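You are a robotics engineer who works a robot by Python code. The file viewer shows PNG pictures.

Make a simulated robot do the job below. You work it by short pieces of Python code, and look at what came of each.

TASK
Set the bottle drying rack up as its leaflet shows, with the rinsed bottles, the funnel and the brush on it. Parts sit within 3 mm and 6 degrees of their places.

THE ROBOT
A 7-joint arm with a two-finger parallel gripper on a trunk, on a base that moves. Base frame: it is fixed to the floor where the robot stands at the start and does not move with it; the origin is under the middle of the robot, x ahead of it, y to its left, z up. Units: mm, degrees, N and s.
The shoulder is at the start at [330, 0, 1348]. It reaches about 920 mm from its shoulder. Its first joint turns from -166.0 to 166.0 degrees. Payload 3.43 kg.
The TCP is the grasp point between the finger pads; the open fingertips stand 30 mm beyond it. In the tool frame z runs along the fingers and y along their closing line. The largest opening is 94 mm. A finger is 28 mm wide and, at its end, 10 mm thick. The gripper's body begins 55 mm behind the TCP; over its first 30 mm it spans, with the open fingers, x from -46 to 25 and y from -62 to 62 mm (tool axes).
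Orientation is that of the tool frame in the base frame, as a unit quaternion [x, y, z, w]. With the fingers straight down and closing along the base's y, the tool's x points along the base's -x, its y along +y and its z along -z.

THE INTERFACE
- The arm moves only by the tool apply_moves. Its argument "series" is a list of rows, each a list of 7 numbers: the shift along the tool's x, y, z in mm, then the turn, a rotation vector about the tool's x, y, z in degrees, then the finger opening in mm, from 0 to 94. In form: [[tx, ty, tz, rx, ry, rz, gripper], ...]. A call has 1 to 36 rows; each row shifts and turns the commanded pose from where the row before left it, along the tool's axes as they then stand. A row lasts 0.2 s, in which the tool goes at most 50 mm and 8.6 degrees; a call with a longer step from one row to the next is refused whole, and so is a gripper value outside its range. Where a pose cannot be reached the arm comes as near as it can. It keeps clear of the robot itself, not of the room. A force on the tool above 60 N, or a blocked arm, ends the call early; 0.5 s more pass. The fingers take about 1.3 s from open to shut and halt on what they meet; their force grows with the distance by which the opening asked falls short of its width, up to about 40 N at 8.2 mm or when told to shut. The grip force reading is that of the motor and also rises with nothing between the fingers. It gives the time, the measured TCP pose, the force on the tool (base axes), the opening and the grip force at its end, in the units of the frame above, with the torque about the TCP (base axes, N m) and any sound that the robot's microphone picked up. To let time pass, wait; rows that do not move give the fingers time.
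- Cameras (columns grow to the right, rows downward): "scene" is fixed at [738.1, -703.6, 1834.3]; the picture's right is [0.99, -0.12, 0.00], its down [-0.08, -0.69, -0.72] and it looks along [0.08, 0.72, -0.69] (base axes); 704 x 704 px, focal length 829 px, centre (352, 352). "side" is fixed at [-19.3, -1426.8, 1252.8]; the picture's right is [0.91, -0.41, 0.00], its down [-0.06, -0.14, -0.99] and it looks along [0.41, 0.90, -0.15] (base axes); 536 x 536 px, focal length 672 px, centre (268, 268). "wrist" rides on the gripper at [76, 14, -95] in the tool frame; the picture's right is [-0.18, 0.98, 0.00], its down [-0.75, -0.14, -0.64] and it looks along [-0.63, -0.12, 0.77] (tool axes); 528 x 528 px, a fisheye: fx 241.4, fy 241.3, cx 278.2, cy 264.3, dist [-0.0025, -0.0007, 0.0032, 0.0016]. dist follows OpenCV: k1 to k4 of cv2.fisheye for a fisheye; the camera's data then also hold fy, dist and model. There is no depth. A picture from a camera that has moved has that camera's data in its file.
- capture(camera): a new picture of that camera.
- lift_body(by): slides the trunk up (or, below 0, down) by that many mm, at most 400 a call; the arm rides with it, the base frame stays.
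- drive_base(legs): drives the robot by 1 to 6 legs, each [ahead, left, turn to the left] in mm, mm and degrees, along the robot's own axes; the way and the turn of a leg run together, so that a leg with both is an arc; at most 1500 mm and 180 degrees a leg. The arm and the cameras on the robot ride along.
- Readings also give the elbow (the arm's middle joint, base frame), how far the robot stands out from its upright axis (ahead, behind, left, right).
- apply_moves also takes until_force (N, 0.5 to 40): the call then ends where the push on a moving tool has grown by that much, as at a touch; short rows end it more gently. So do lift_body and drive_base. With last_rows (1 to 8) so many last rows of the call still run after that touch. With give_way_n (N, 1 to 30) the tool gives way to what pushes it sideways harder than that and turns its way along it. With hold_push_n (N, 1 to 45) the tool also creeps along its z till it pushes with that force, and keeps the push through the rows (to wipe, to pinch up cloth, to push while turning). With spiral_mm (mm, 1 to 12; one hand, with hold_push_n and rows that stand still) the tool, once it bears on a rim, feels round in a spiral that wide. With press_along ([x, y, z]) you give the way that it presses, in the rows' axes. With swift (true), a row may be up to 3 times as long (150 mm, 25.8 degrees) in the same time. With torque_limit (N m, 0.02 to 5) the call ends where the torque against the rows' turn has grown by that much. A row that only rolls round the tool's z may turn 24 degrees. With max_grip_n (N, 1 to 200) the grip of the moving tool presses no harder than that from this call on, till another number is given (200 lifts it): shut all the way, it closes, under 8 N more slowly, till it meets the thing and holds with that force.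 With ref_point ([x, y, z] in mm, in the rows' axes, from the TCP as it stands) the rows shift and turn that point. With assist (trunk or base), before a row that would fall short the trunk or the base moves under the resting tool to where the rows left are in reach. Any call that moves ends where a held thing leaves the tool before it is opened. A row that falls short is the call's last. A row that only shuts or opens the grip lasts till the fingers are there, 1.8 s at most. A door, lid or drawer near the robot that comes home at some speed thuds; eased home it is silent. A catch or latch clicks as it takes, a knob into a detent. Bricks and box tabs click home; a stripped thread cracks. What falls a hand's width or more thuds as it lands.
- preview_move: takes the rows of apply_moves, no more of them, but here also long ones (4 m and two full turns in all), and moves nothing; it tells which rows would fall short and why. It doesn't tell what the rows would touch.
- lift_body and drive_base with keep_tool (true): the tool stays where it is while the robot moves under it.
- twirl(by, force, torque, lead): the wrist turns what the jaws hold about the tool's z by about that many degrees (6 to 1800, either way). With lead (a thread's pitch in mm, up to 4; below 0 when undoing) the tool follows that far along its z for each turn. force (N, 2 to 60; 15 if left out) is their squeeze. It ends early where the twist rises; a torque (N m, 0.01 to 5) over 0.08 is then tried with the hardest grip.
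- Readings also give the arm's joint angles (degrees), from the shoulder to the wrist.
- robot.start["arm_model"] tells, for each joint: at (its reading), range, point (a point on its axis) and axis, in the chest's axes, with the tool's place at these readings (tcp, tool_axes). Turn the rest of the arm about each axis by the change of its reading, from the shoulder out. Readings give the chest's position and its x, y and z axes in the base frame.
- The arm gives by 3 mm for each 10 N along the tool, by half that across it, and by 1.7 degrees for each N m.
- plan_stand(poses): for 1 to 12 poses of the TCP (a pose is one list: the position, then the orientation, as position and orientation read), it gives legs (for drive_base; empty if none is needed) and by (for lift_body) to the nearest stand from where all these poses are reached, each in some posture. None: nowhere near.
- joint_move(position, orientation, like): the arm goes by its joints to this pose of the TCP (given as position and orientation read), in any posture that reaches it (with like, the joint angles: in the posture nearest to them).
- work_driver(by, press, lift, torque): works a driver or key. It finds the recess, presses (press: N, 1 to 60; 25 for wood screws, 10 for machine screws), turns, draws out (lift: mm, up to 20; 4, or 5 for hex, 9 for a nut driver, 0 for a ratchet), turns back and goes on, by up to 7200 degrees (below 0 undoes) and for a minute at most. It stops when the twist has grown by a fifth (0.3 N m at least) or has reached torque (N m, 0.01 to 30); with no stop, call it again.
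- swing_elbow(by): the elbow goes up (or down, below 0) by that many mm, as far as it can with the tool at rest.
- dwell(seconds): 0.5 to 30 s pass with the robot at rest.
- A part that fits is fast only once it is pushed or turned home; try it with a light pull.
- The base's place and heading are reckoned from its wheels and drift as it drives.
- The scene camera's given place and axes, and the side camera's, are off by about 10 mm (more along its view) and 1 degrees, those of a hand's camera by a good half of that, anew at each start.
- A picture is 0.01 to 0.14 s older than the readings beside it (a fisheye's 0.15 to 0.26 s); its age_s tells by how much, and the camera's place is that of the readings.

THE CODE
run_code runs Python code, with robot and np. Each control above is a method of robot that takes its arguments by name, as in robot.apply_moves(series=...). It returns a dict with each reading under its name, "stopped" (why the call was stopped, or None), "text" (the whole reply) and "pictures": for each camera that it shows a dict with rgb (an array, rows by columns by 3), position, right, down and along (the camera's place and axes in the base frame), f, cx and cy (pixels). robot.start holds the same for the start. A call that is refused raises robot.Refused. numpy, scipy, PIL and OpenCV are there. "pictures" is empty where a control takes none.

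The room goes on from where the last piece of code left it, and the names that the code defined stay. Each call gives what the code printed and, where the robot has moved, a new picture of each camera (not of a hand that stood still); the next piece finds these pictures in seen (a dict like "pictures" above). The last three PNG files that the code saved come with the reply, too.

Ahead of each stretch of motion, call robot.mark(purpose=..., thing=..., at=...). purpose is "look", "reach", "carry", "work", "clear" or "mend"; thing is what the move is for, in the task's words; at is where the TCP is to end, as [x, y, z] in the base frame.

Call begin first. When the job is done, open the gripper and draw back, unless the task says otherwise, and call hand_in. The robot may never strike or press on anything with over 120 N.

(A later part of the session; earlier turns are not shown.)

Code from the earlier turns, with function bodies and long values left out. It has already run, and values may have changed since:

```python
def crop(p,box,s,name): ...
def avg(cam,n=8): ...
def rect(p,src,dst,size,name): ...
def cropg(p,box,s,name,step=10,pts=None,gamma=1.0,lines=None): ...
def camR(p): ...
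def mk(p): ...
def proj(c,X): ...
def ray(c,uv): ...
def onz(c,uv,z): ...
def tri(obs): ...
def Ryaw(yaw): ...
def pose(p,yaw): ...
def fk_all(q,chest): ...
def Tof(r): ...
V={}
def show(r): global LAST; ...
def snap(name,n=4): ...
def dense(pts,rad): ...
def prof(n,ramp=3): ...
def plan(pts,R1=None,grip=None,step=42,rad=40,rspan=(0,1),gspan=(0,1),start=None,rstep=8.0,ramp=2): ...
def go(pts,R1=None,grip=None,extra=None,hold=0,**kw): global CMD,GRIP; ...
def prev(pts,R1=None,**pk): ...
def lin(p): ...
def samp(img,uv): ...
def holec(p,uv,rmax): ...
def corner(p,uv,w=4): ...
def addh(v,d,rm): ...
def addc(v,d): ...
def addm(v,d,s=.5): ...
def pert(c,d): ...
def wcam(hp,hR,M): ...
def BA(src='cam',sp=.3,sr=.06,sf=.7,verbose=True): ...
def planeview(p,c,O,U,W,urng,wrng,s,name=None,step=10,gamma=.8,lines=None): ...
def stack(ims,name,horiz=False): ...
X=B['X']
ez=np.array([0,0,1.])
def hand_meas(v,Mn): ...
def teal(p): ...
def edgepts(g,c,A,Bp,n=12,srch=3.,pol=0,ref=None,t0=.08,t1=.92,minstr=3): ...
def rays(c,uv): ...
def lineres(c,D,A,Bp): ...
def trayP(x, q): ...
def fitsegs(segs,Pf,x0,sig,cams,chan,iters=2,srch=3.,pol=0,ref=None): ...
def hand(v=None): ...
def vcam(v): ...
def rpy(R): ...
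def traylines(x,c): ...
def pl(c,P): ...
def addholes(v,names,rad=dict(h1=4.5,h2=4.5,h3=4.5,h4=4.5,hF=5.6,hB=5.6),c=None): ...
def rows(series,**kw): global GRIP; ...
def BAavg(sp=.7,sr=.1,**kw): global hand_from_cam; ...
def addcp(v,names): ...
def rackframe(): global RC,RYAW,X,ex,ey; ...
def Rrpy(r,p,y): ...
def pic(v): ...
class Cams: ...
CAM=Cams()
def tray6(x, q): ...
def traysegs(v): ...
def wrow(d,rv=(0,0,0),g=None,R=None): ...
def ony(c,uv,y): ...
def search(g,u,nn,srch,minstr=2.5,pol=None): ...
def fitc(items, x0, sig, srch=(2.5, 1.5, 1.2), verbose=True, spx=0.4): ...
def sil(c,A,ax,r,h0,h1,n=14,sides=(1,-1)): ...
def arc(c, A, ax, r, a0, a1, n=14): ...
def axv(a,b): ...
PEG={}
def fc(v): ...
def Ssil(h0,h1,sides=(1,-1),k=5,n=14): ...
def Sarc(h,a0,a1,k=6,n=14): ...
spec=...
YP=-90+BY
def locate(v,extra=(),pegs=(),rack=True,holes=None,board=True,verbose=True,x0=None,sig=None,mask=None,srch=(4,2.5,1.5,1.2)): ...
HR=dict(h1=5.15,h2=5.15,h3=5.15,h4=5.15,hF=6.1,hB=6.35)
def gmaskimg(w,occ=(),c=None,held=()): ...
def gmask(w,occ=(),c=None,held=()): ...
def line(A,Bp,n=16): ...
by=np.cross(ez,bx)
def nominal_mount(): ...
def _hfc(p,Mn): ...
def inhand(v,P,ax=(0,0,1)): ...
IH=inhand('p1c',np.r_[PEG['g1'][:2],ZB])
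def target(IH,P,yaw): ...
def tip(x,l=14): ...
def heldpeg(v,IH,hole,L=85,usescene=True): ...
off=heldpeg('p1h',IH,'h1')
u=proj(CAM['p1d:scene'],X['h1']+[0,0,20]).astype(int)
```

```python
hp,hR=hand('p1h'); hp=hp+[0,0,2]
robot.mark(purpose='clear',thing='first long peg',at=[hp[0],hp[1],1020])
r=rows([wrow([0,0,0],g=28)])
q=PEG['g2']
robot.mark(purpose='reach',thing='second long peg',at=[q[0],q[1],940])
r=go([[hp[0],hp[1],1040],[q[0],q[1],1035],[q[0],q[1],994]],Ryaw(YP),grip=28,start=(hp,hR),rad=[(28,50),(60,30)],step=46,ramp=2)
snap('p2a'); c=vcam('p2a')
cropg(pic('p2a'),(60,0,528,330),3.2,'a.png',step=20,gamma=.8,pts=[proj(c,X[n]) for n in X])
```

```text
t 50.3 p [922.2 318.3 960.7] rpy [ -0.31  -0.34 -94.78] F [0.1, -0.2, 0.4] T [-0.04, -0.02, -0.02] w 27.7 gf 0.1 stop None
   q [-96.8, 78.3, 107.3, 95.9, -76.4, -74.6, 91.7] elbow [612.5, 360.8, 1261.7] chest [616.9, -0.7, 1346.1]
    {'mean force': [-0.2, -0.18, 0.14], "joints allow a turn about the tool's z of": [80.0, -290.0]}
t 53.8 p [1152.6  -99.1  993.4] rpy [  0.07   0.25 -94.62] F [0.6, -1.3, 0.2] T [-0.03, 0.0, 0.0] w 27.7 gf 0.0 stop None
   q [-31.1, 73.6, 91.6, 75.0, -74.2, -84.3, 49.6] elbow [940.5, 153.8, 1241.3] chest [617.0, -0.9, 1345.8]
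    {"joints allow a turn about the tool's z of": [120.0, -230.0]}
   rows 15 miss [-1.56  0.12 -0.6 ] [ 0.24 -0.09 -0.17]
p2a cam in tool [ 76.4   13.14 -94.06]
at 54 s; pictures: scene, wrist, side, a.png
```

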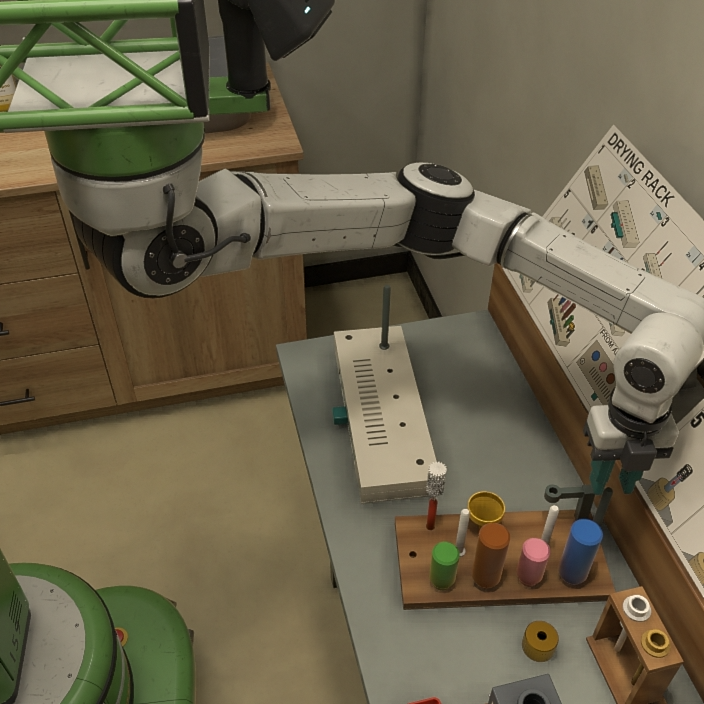

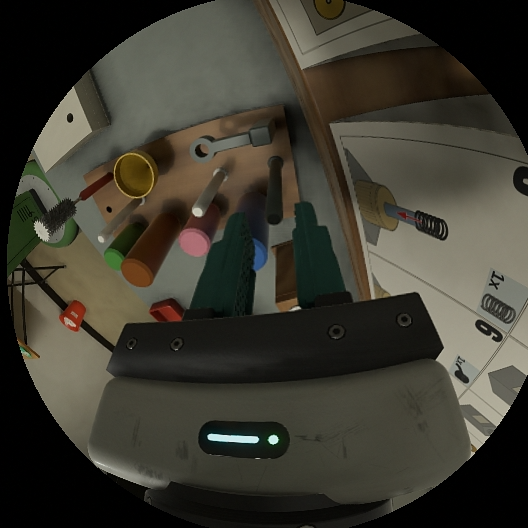

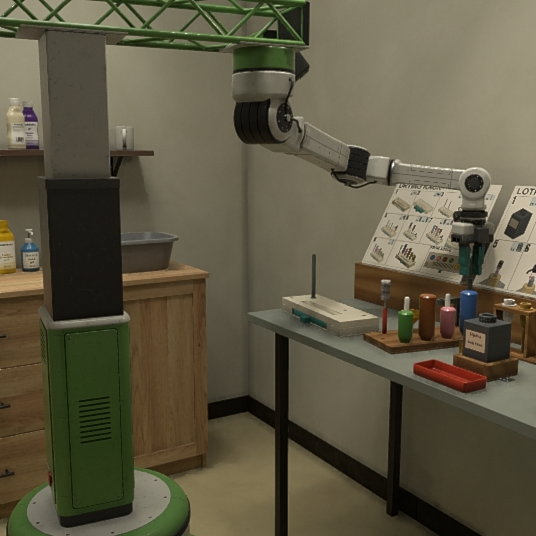

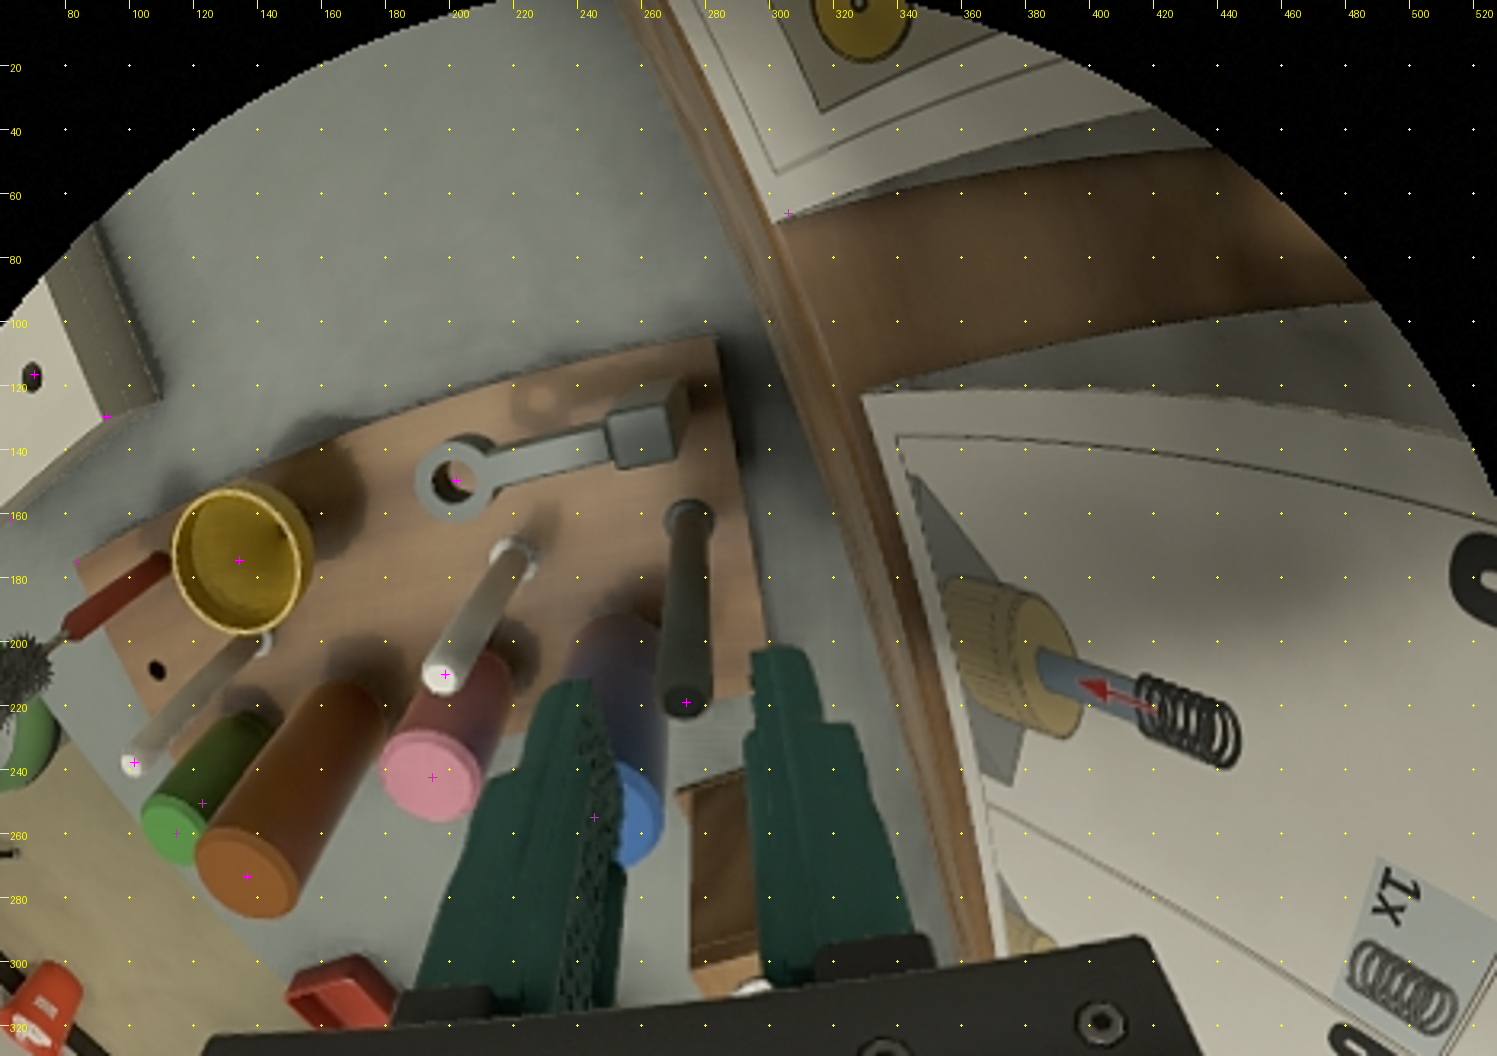

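```python
addholes('p2a',['hF'],rad=HR); addcp('p2a',['bBR'])
addm('p2a',dict(g2=(273.7,219.3),w2=(197.2,211.8),ring=(201.5,150.3),funnel=(133.6,174.8),pink=(193.8,243.3),brown=(136.3,273.7),w1=(100.9,239),boardFL=(83,175.7),leafBR=(300.7,69.5),boardBL=(283.3,105.3)))
addm('p1a',dict(boardBL=(471.7,103.6)))
addholes('p1d',['hB'],rad=HR); addcp('p1d',['bFL','bBL'])
B=BAavg(verbose=False); rackframe()
spec['g2']+=[('p2a',Ssil(30,130)),('p2a',Sarc(.5,-80,80))]; spec['w2']+=[('p2a',Ssil(25,95))]; spec['w1']+=[('p2a',Ssil(30,95))]
for n,sp in spec.items():
    x,sd,E=fitc([(v,fc(v),f) for v,f in sp],[X[n][0],X[n][1],X['boardFL'][2],0,0,5.9,8.8],[3,3,1,.1,.1,.1,1],verbose=False); PEG[n]=x; print(n,x,X[n])
ZB=X['boardFL'][2]; print(X['boardFL'],X['boardBL'],X['leafBR'])
v='p2a'; print(v,hand(v)[0],rpy(hand(v)[1]))
cropg(pic('p2a'),(170,95,310,235),9,'a.png',step=10,gamma=.7,pts=[proj(vcam('p2a'),X[n]) for n in X])
```

```text
p2a hF off [-2.   -0.13] r 6.05 n 40 rms 0.22
p2a bBR corner off [-0.79  0.96]
p1d hB off [-0.04  0.11] r 6.30 n 40 rms 0.14
p1d bFL corner off [0.1  0.43]
p1d bBL corner off [-0.25 -0.28]
cam cost 59.46672546720116 n 444 183 mount [-2.64  2.46 -0.06 -0.03  0.08 -0.31] sd [0.34 0.23 0.47 0.06 0.09 0.07] [ 73.45  16.5  -95.06]
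rack [902.49 195.17 840.75] 0.7473700325062931 {'hB': (-35.8, 152.0), 'h1': (22.0, 122.1), 'h2': (21.9, 62.0), 'h3': (21.8, 1.9), 'h4': (21.9, -58.1), 'hF': (34.8, -135.2), 'bFL': (-59.9, 170.0), 'bBL': (59.8, 170.2), 'bFR': (-59.8, -170.3), 'bBR': (59.9, -170.0)}
g1 [904.82 -80.88 816.85   0.02   0.     5.82   8.99] [904.98 -80.83 951.87]
w1 [969.51 -85.5  814.99  -0.03  -0.06   5.98   8.21] [969.52 -85.58 915.31]
w2 [1088.71  -94.42  819.78   -0.      0.      5.88    8.8 ] [1088.24  -94.53  915.23]
g2 [1153.17  -98.99  815.96    0.12   -0.06    5.85    8.45] [1152.63 -100.1   951.77]
[889.61 -15.12 815.45] [1178.26  -37.14  813.73] [1193.93  -12.57  922.13]
p2a [1152.75  -99.5   992.84] [  0.16   0.25 -94.63]
at 54 s; pictures: a.png
```

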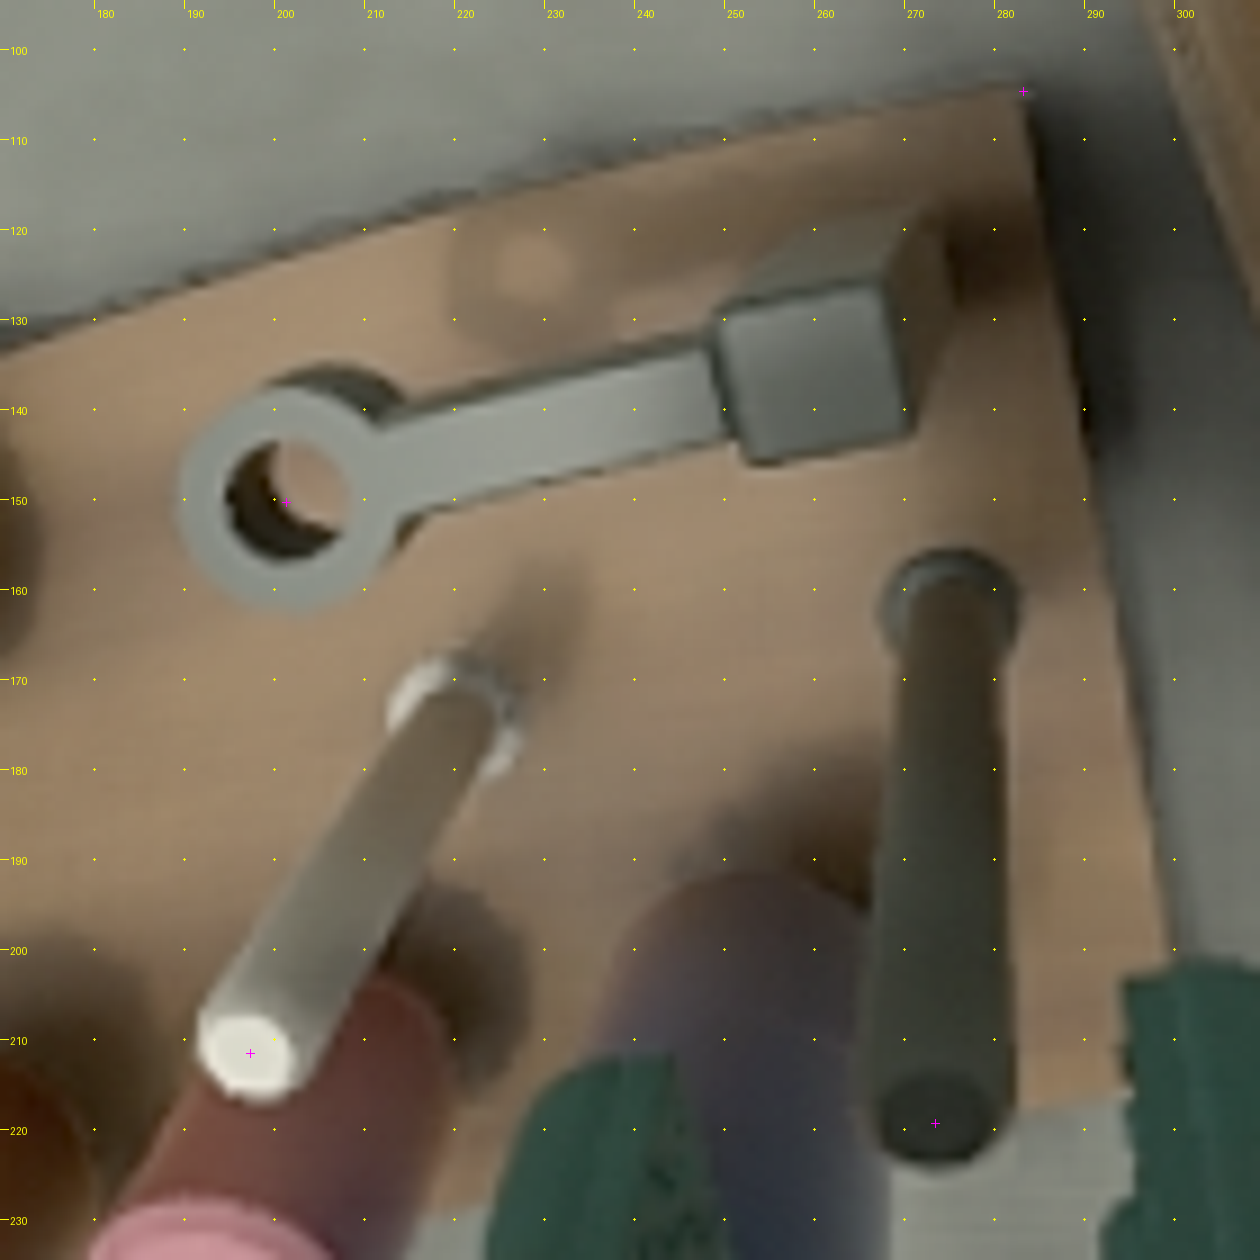

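```python
PEG['g2'][:2]=[1152.8,-99.8]; PEG['g2'][3:5]=0
tg=np.r_[PEG['g2'][:2],940]
r=go([tg+[0,0,30],tg],Ryaw(YP),grip=28,start=hand('p2a'),step=20,rad=10)
snap('p2b')
def pegy(v,n):
    # sideways offset of a standing peg in the tool frame
    q=PEG[n]; L=(135 if n[0]=='g' else 98); hp,hR=hand(v); ty=hR.apply([0,1,0])
    x,sd,E=fitc([(v,fc(v),lambda x,c:sil(c,q[:3]+x[0]*ty,ez,5.9,L-70,L-6))],[0],[3],srch=(5,2.5,1.5))
    o=hR.inv().apply(np.r_[(q[:3]+x[0]*ty)[:2],hp[2]-10]-hp); print('peg in tool',o); return o
o=pegy('p2b','g2')
assert abs(o[1])<4
r=rows([[0,o[1],0,0,0,0,20],[0,0,0,0,0,0,0]])
snap('p2c')
def ringf(): 
    C=X['ring'].copy(); return lambda x,c:arc(c,C,ez,5.6,110,250,10)
BRD=[line(X['boardFL'],X['boardFR']),line(X['boardFL'],X['boardBL'],24),line(X['boardBL'],X['boardBL']-140*by)]
E=locate('p2c',pegs=['w2','w1'],extra=BRD)
cropg(pic('p2c'),(30,50,400,320),4,'a.png',step=0,gamma=.7,pts=E)
```

```text
t 55.2 p [1151.5  -99.9  940. ] rpy [  0.07   0.25 -94.05] F [-0.7, 1.1, 0.5] T [0.03, 0.01, -0.04] w 27.7 gf 0.1 stop None
   q [-29.9, 69.6, 94.1, 70.5, -71.6, -79.7, 50.9] elbow [935.8, 137.5, 1214.1] chest [617.0, -0.8, 1346.2]
    {"joints allow a turn about the tool's z of": [120.0, -260.0]}
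   rows 4 miss [-1.3 -0.1  0. ] [ 0.24 -0.09  0.4 ]
p2b cam in tool [ 76.85  15.06 -93.85]
   p2b:27/-0.03/0.63
peg in tool [ 0.64  0.83 10.  ]
t 56.3 p [1153.5  -99.2  940.9] rpy [ -0.09   0.24 -94.05] F [-0.1, 1.5, 1.2] T [0.01, 0.01, 0.02] w 10.9 gf 40.5 stop None
   q [-29.7, 69.7, 93.9, 70.1, -71.7, -79.8, 51.1] elbow [938.2, 138.4, 1213.9] chest [617.0, -0.8, 1346.2]
    {"joints allow a turn about the tool's z of": [120.0, -260.0]}
p2c cam in tool [ 76.22  13.13 -94.5 ]
   p2c:9/-0.19/0.15 p2c:2/-0.05/0.03 p2c:26/-0.15/0.38 p2c:24/0.31/0.20 p2c:10/-0.15/0.22 p2c:20/0.28/0.32 p2c:13/-0.17/0.10
p2c hand [1153.74 -100.37  940.83] [  0.21   0.11 -94.1 ] corr [ 0.53 -0.35 -0.03 -0.11 -0.2  -0.09] sd [0.19 0.18 0.36]
at 56 s; pictures: scene, wrist, side, a.png
```

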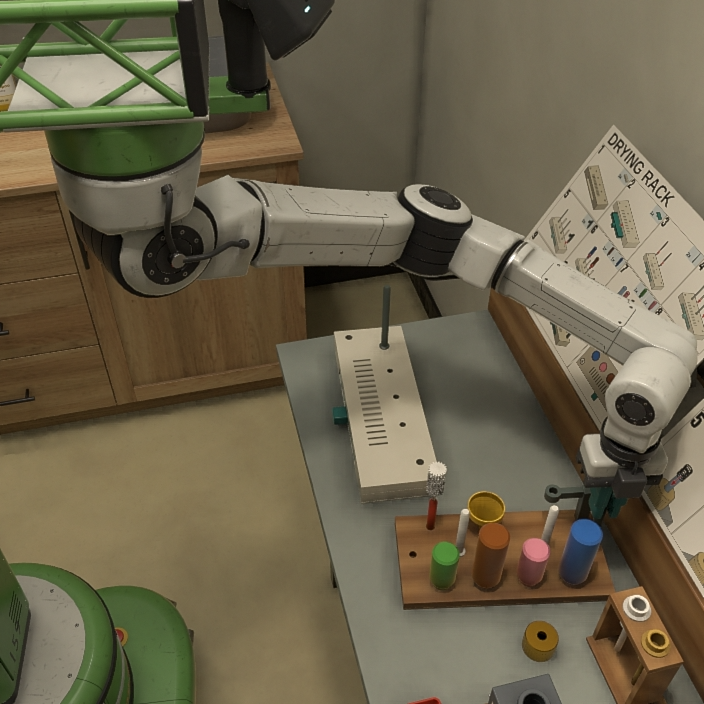

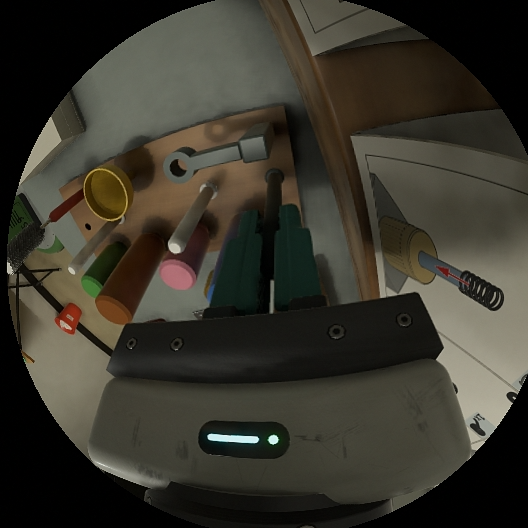

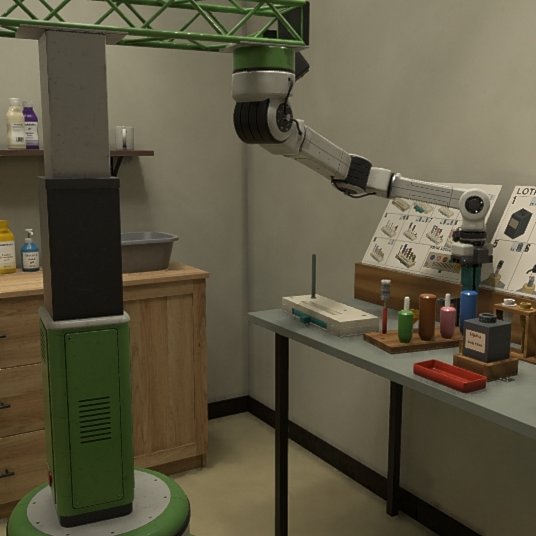

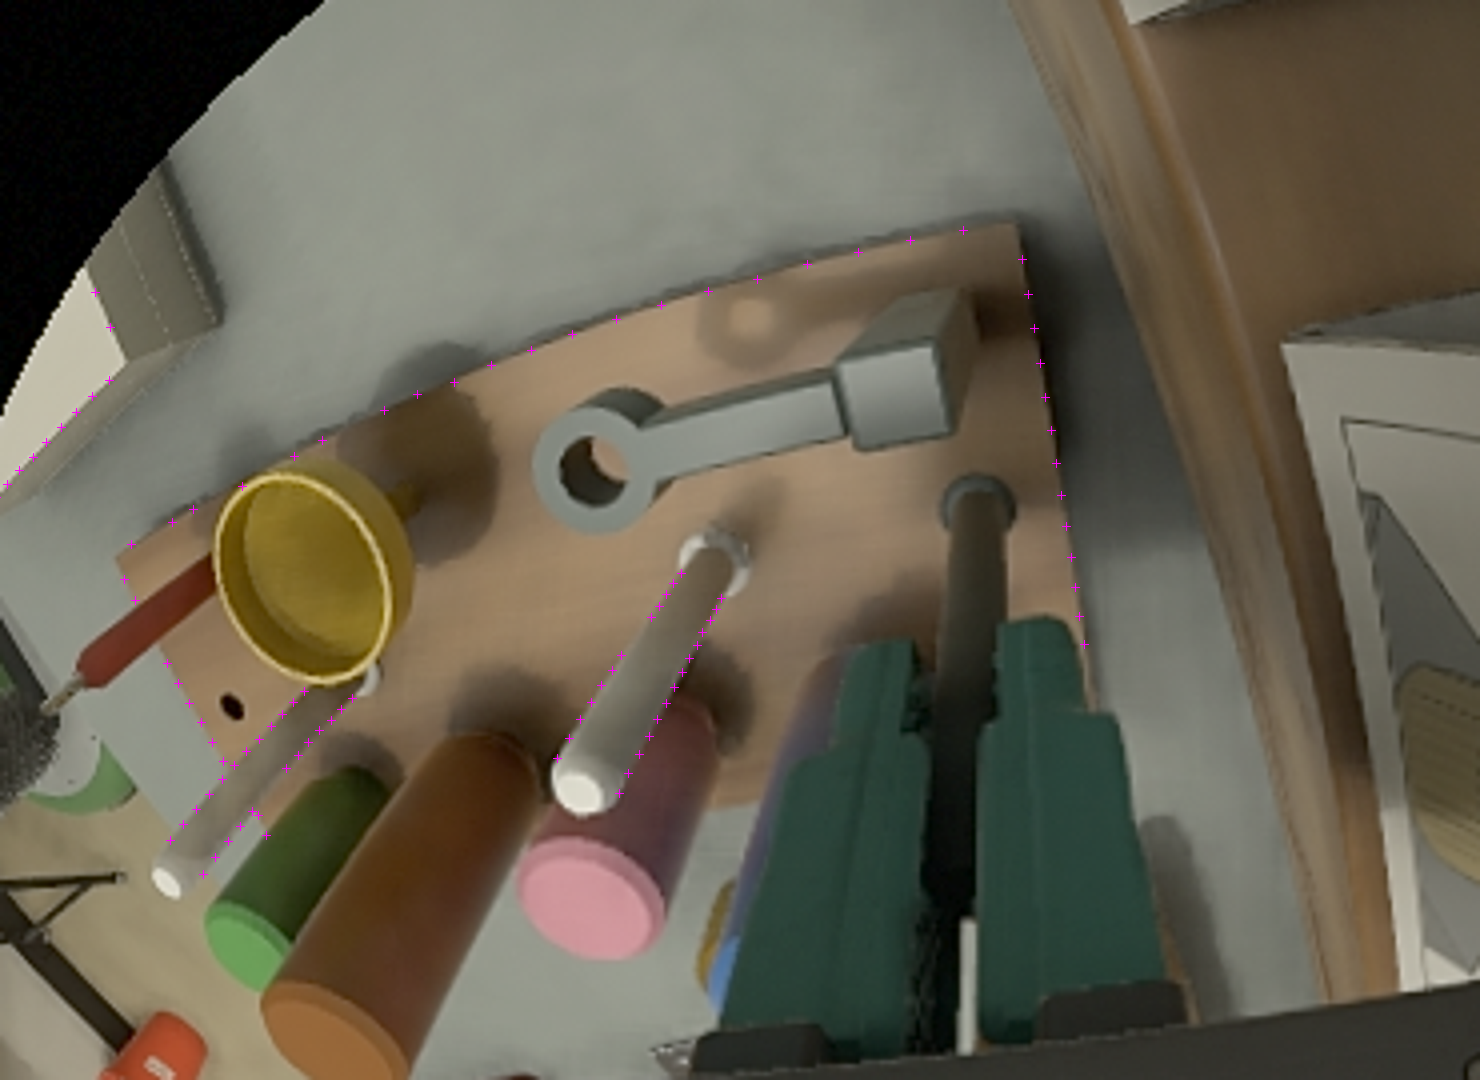

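```python
def tip(x,l=12.6): return np.asarray(x[:3])-axv(x[3],x[4])*l
hp,hR=hand('p2c'); IH=inhand('p2c',np.r_[PEG['g2'][:2],ZB]); IH=(IH[0]*[1,0,1]+[0,-.5,0],IH[1]); print(IH)
tp,tR=target(IH,X['h3']+[0,0,19.5],YP); print(tp)
robot.mark(purpose='carry',thing='second long peg',at=(tp-[0,0,22]).tolist())
r=go([[hp[0],hp[1],1078],[tp[0],tp[1],1040],tp],tR,start=(hp,hR),rad=[(40,40),(70,40)],step=40,ramp=3)
snap('p2d')
HOLES=['h2','h4','hF','hB']; OCC=[(*X['h1'][:2],840,976,9)]
def rloc(v,L=140,r_=9,**kw): return locate(v,mask=gmask(V[v]['w'],OCC,vcam(v),held=[(0,0,0,L,r_)]),**kw)
E=rloc('p2d'); off=heldpeg('p2d',IH,'h3'); print(off)
cropg(pic('p2d'),(130,0,400,300),4.5,'a.png',step=0,gamma=.8,pts=E)
```

```text
(array([  0.26,  -0.5 , 125.38]), array([ 0.,  0., -1.]))
[924.28 196.87 985.62]
t 60.1 p [924.7 195.7 985.4] rpy [ -0.25   0.23 -94.46] F [-0.3, -0.3, 0.0] T [0.01, -0.01, -0.01] w 10.9 gf 39.9 stop None
   q [-91.8, 75.6, 104.6, 113.5, -70.7, -83.0, 69.6] elbow [645.5, 359.0, 1245.6] chest [616.9, -0.7, 1345.4]
    {"joints allow a turn about the tool's z of": [80.0, -260.0]}
   rows 17 miss [ 0.42 -1.17 -0.22] [ 0.16  0.45 -0.01]
p2d cam in tool [ 76.93  13.88 -94.75]
   p2d:24/0.19/0.22 p2d:24/-0.07/0.12 p2d:1/0.76/0.00 p2d:30/-0.03/0.14 p2d:7/0.18/0.03 p2d:20/-0.07/0.05
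p2d hand [925.23 195.09 986.88] [ -0.15   0.22 -94.42] corr [ 0.58 -0.09  1.35  0.05 -0.04  0.08] sd [0.25 0.24 0.26]
  rigid tip-hole [ 0.1  -1.42  8.17] tilt [ 0.36 -0.14]
   p2d:18/-0.00/0.12 p2d:14/-0.03/0.15 p2d:14/-0.02/0.15
  wrist tip-hole [-0.04 -2.    8.17] [ 0.32 -0.13  5.93  8.98]
   p2d:19/-0.06/0.20 p2d:14/-0.12/0.16 p2d:14/0.07/0.16 p2d:scene:26/0.16/0.37 p2d:scene:6/-0.27/0.20 p2d:scene:6/0.40/0.15 p2d:side:12/0.16/0.28
  all   tip-hole [ 0.14 -1.7   8.88] [ 0.38 -0.09  5.9   8.93]
[ 0.05 -1.85  8.52]
at 60 s; pictures: scene, wrist, side, a.png
```

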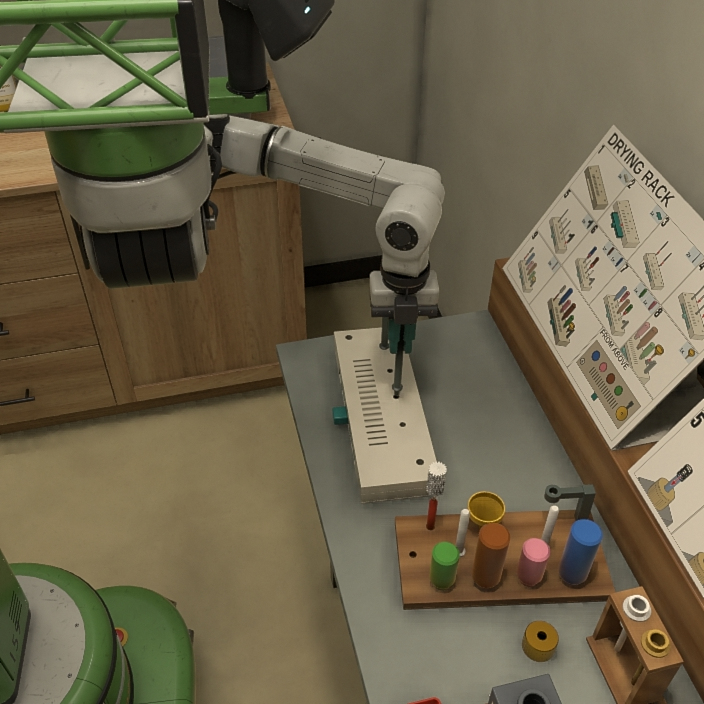

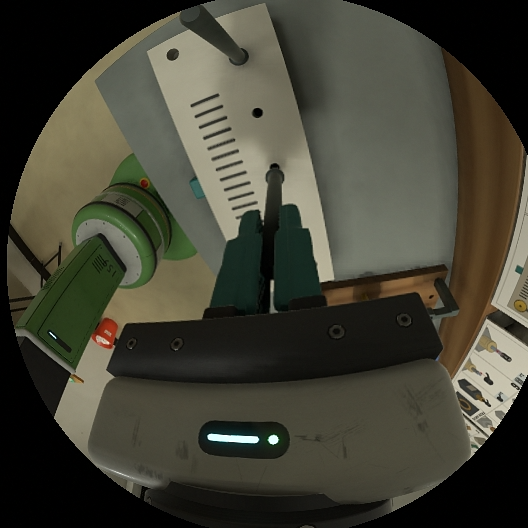

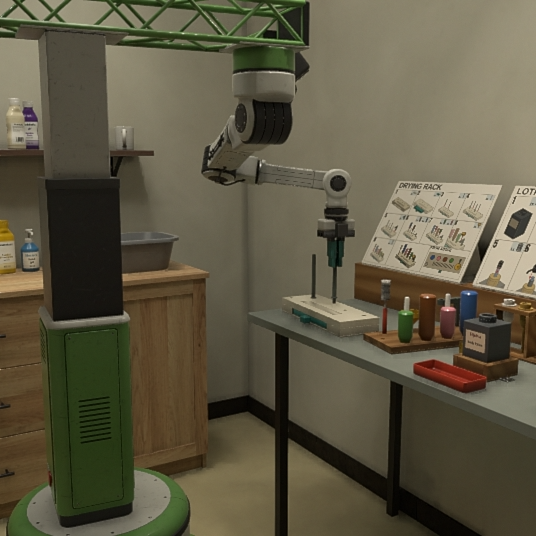

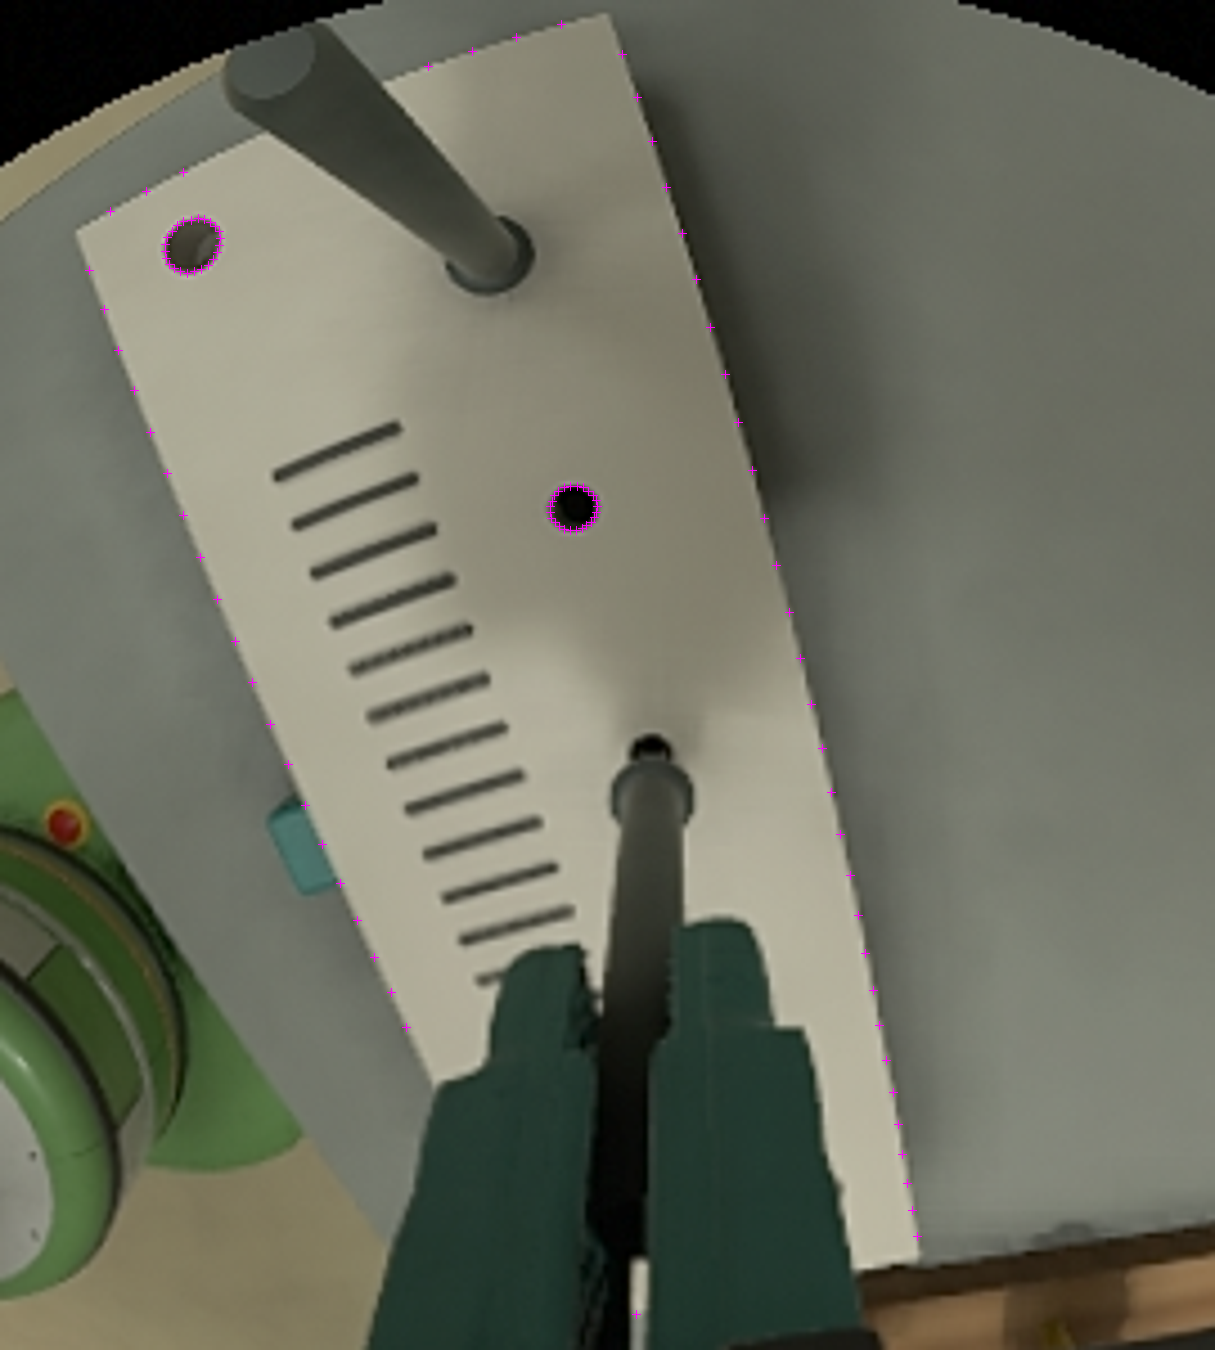

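```python
robot.mark(purpose='work',thing='second long peg into its hole',at=(tp-[0,0,22]).tolist())
def enter(off,depth=5,f=4):
    d=off[2]+depth; n=max(2,int(np.ceil(d/2.8)))
    ser=[wrow([-off[0]*k,-off[1]*k,-d/n]) for k in ([.7,.3]+[0]*(n-2) if off[2]>6 else [1]+[0]*(n-1))]
    return rows(ser,until_force=f)
r=enter(off)
snap('p2e'); E=rloc('p2e',verbose=False); off=heldpeg('p2e',IH,'h3'); print(off)
```

```text
t 61.6 p [924.9 196.7 973. ] rpy [ -0.41   0.07 -94.46] F [-0.4, 0.3, 3.6] T [-0.08, 0.11, 0.02] w 10.9 gf 40.0 stop None
   q [-91.6, 74.9, 106.2, 112.0, -69.8, -81.6, 70.4] elbow [645.6, 357.2, 1240.2] chest [617.3, 0.3, 1348.5]
    {"joints allow a turn about the tool's z of": [90.0, -260.0]}
p2e cam in tool [ 78.69  14.06 -95.11]
p2e hand [925.6  197.18 972.83] [ -0.33   0.05 -94.46] corr [ 0.7   0.02 -0.43 -0.01 -0.07  0.07] sd [0.23 0.22 0.24]
  rigid tip-hole [ 0.02  0.28 -5.89] tilt [0.54 0.01]
   p2e:18/-0.00/0.11 p2e:14/-0.03/0.14 p2e:14/-0.03/0.16
  wrist tip-hole [-0.11 -0.28 -5.89] [0.51 0.03 5.92 9.02]
   p2e:19/-0.08/0.16 p2e:14/-0.08/0.16 p2e:14/0.03/0.17 p2e:scene:26/0.13/0.25 p2e:scene:6/-0.09/0.11 p2e:scene:6/0.14/0.16 p2e:side:12/0.16/0.20
  all   tip-hole [ 0.06  0.09 -4.98] [0.55 0.08 5.86 8.96]
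[-0.03 -0.09 -5.43]
at 62 s; pictures: scene, wrist, side
```

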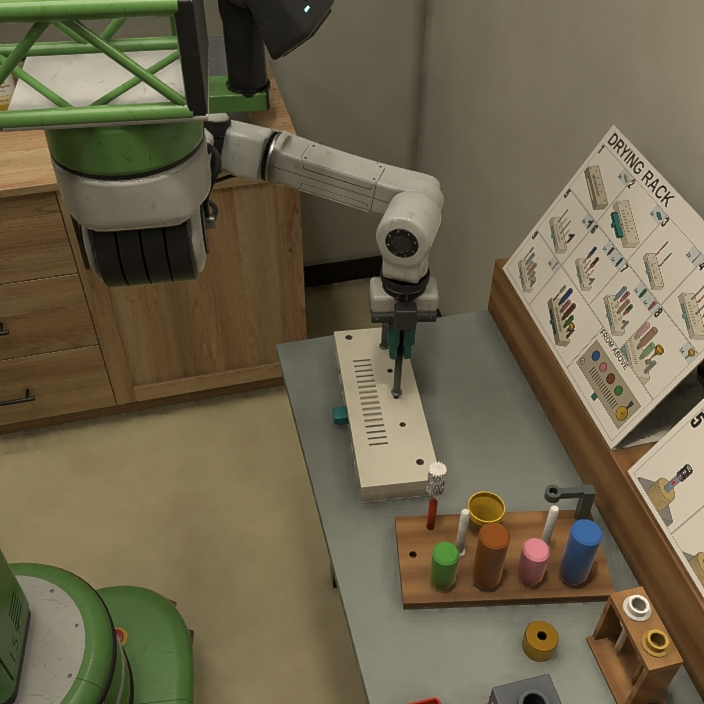

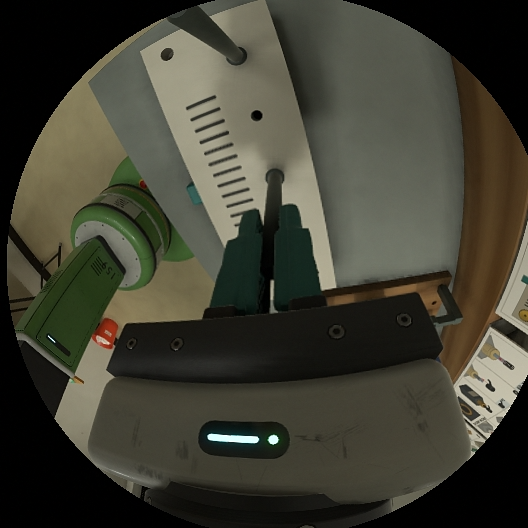

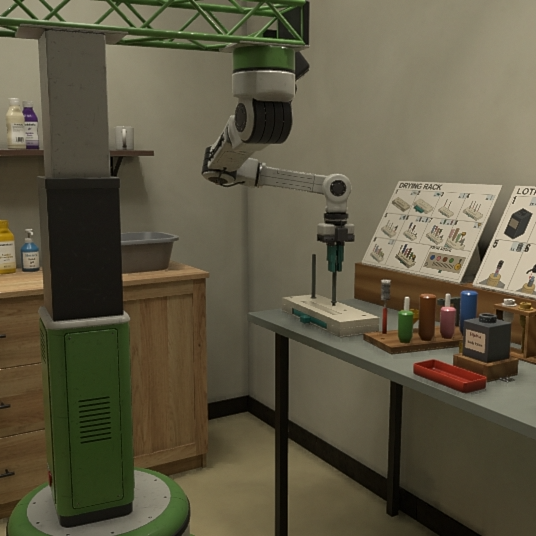

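```python
def press(first=(0,0),n=8,f=20):
    return rows([wrow([first[0],first[1],-2.5])]+[wrow([0,0,-2.5])]*2+[wrow([0,0,-1.5])]*n,until_force=f)
def pull(d=2.0): return rows([wrow([0,0,d/2])]*2+[wrow([0,0,0])]*3)
r=press((-1,0))
snap('p2f'); E=rloc('p2f',verbose=False); off=heldpeg('p2f',IH,'h3'); print(off)
if r.get('heard')=='snap' and r['stopped']: r=pull()
```

```text
t 64.7 p [924.9 197.9 962.6] rpy [ -0.14  -0.49 -94.46] F [-0.7, -0.5, 1.5] T [-0.07, 0.01, 0.03] w 10.9 gf 40.3 stop stopped in row 11: the force on the tool changed by as much as was asked; the commanded pose now lies on the row's line, as far along as the tool got
   q [-92.1, 73.9, 107.0, 111.1, -69.1, -80.6, 71.3] elbow [638.1, 352.1, 1236.8] chest [617.4, 0.4, 1348.2]
    {"joints allow a turn about the tool's z of": [90.0, -260.0], 'heard': 'snap', 'stopped in row 11': "the force on the tool changed by as much as was asked; the commanded pose now lies on the row's line, as far along as the tool got"}
p2f cam in tool [ 77.87  14.49 -95.41]
p2f hand [925.14 198.45 962.23] [ -0.09  -0.46 -94.42] corr [-0.04  0.53 -0.75  0.03 -0.03  0.04] sd [0.21 0.21 0.23]
  rigid tip-hole [  0.02   0.28 -16.49] tilt [0.35 0.54]
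   p2f:18/0.00/0.12 p2f:14/-0.03/0.12 p2f:14/-0.03/0.17
  wrist tip-hole [ -0.14  -0.36 -16.48] [0.32 0.55 5.92 9.01]
   p2f:19/-0.09/0.14 p2f:14/-0.08/0.13 p2f:14/0.01/0.19 p2f:scene:26/0.14/0.21 p2f:scene:6/0.03/0.17 p2f:scene:6/0.15/0.12 p2f:side:12/0.18/0.24
  all   tip-hole [  0.07   0.2  -15.12] [0.35 0.6  5.82 8.92]
[ -0.04  -0.08 -15.8 ]
t 65.7 p [925.8 198.9 962.8] rpy [ -0.14  -0.65 -94.46] F [0.1, -3.6, -1.6] T [-0.4, -0.05, 0.02] w 10.9 gf 40.6 stop None
   q [-92.4, 73.9, 107.0, 111.0, -69.3, -80.5, 71.7] elbow [640.6, 352.9, 1234.1] chest [617.4, 0.2, 1348.4]
    {'mean force': [-0.03, -3.05, -1.72], "joints allow a turn about the tool's z of": [90.0, -260.0]}
at 66 s; pictures: scene, wrist, side
```

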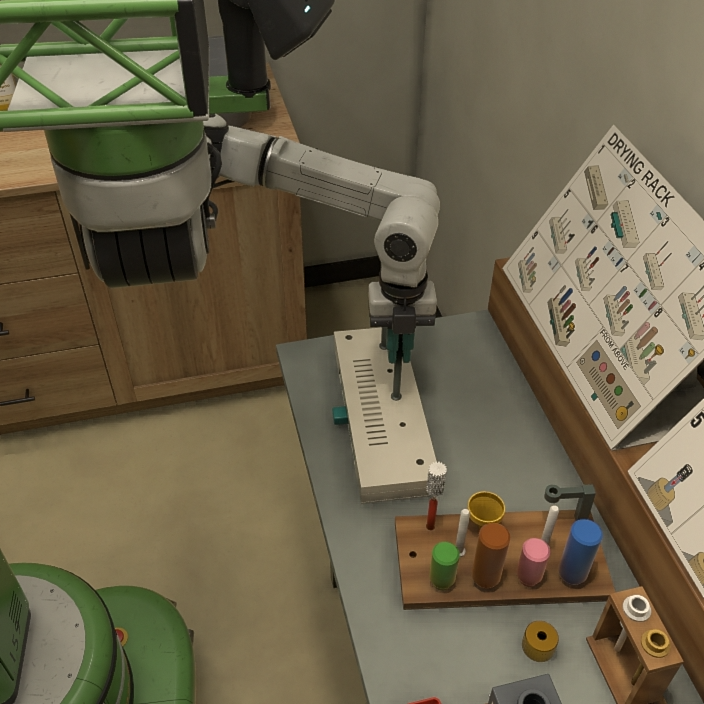

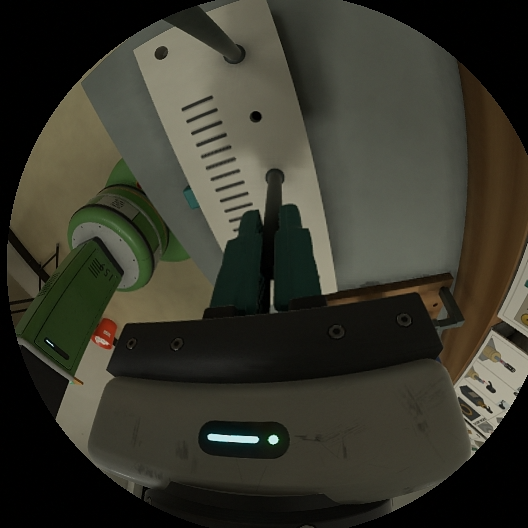

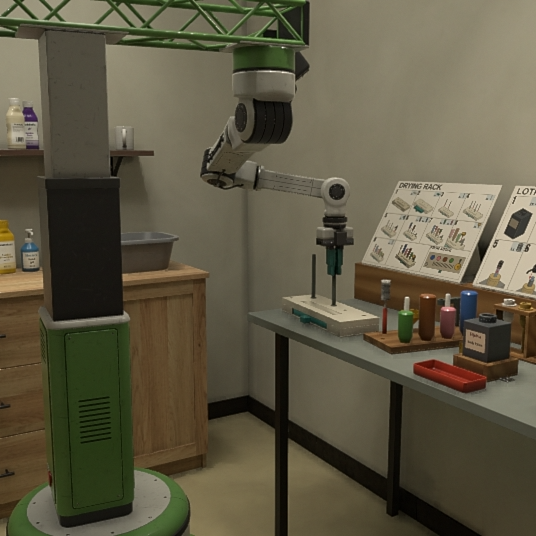

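```python
r=rows([wrow([0,-1.2,1.2])]+[wrow([0,0,0])]*3)
snap('p2g'); E=rloc('p2g',verbose=False)
```

```text
t 66.6 p [925.1 199.6 963.2] rpy [ -0.23  -0.41 -94.46] F [-0.2, -2.2, -4.8] T [-0.26, 0.0, 0.01] w 10.9 gf 40.2 stop None
   q [-92.2, 73.9, 107.1, 111.2, -69.0, -80.7, 71.3] elbow [638.5, 352.0, 1235.3] chest [617.5, 0.4, 1348.3]
    {'mean force': [-0.22, -1.96, -5.15], "joints allow a turn about the tool's z of": [90.0, -260.0]}
p2g cam in tool [ 75.2   13.07 -93.5 ]
p2g hand [925.08 198.32 962.26] [ -0.14  -0.38 -94.42] corr [ 0.51 -0.01 -0.4   0.04 -0.05  0.06] sd [0.21 0.21 0.24]
at 67 s; pictures: scene, wrist, side
```

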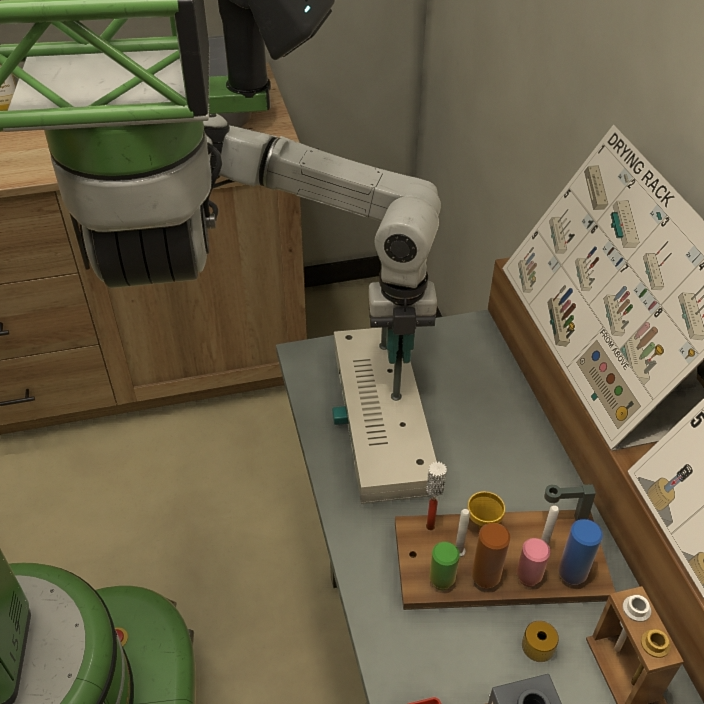

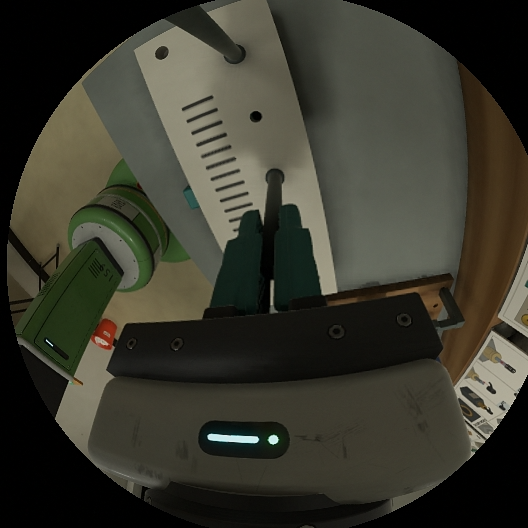

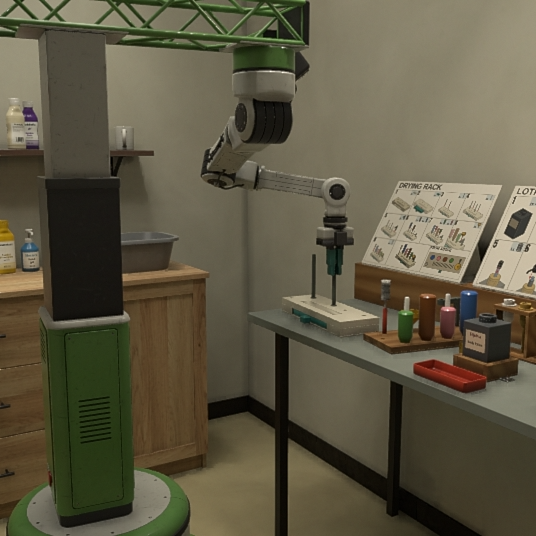

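```python
OCC=[(*X[h][:2],840,976,9) for h in ('h1','h3')]
robot.mark(purpose='clear',thing='second long peg',at=[925,198,1020])
r=rows([wrow([0,0,0],g=28)])
hp,hR=hand(); q=PEG['w1']
robot.mark(purpose='reach',thing='first short peg',at=[q[0],q[1],905])
r=go([[hp[0],hp[1],1040],[q[0],q[1],1025],[q[0],q[1],906]],Ryaw(YP),grip=28,start=(hp,hR),rad=[(28,50),(50,45)],step=42,ramp=3)
snap('p3b'); o=pegy('p3b','w1')
cropg(pic('p3b'),(130,50,430,320),4,'a.png',step=0,gamma=.7)
```

```text
t 67.8 p [925.5 200.1 962.9] rpy [ -0.22  -0.58 -94.3 ] F [0.2, 0.4, 0.4] T [0.01, 0.0, 0.04] w 27.7 gf 0.0 stop None
   q [-92.1, 73.8, 107.0, 110.9, -69.2, -80.6, 71.5] elbow [640.2, 356.6, 1231.8] chest [617.4, 0.4, 1348.4]
    {'mean force': [-0.34, -0.13, -0.2], "joints allow a turn about the tool's z of": [90.0, -260.0]}
t 70.9 p [968.5 -84.9 906.6] rpy [  0.07   0.41 -94.46] F [0.7, 0.4, -0.4] T [0.01, 0.0, 0.0] w 27.7 gf 0.1 stop None
   q [-49.3, 61.6, 106.2, 107.6, -57.6, -85.2, 30.3] elbow [858.5, 219.3, 1162.1] chest [617.5, 0.3, 1348.2]
    {"joints allow a turn about the tool's z of": [160.0, -230.0]}
   rows 14 miss [-1.01  0.6   0.6 ] [ 0.4  -0.1  -0.01]
p3b cam in tool [ 76.13  14.49 -95.54]
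   p3b:27/-0.41/0.17
peg in tool [ 0.16  1.06 10.  ]
at 71 s; pictures: scene, wrist, side, a.png
```

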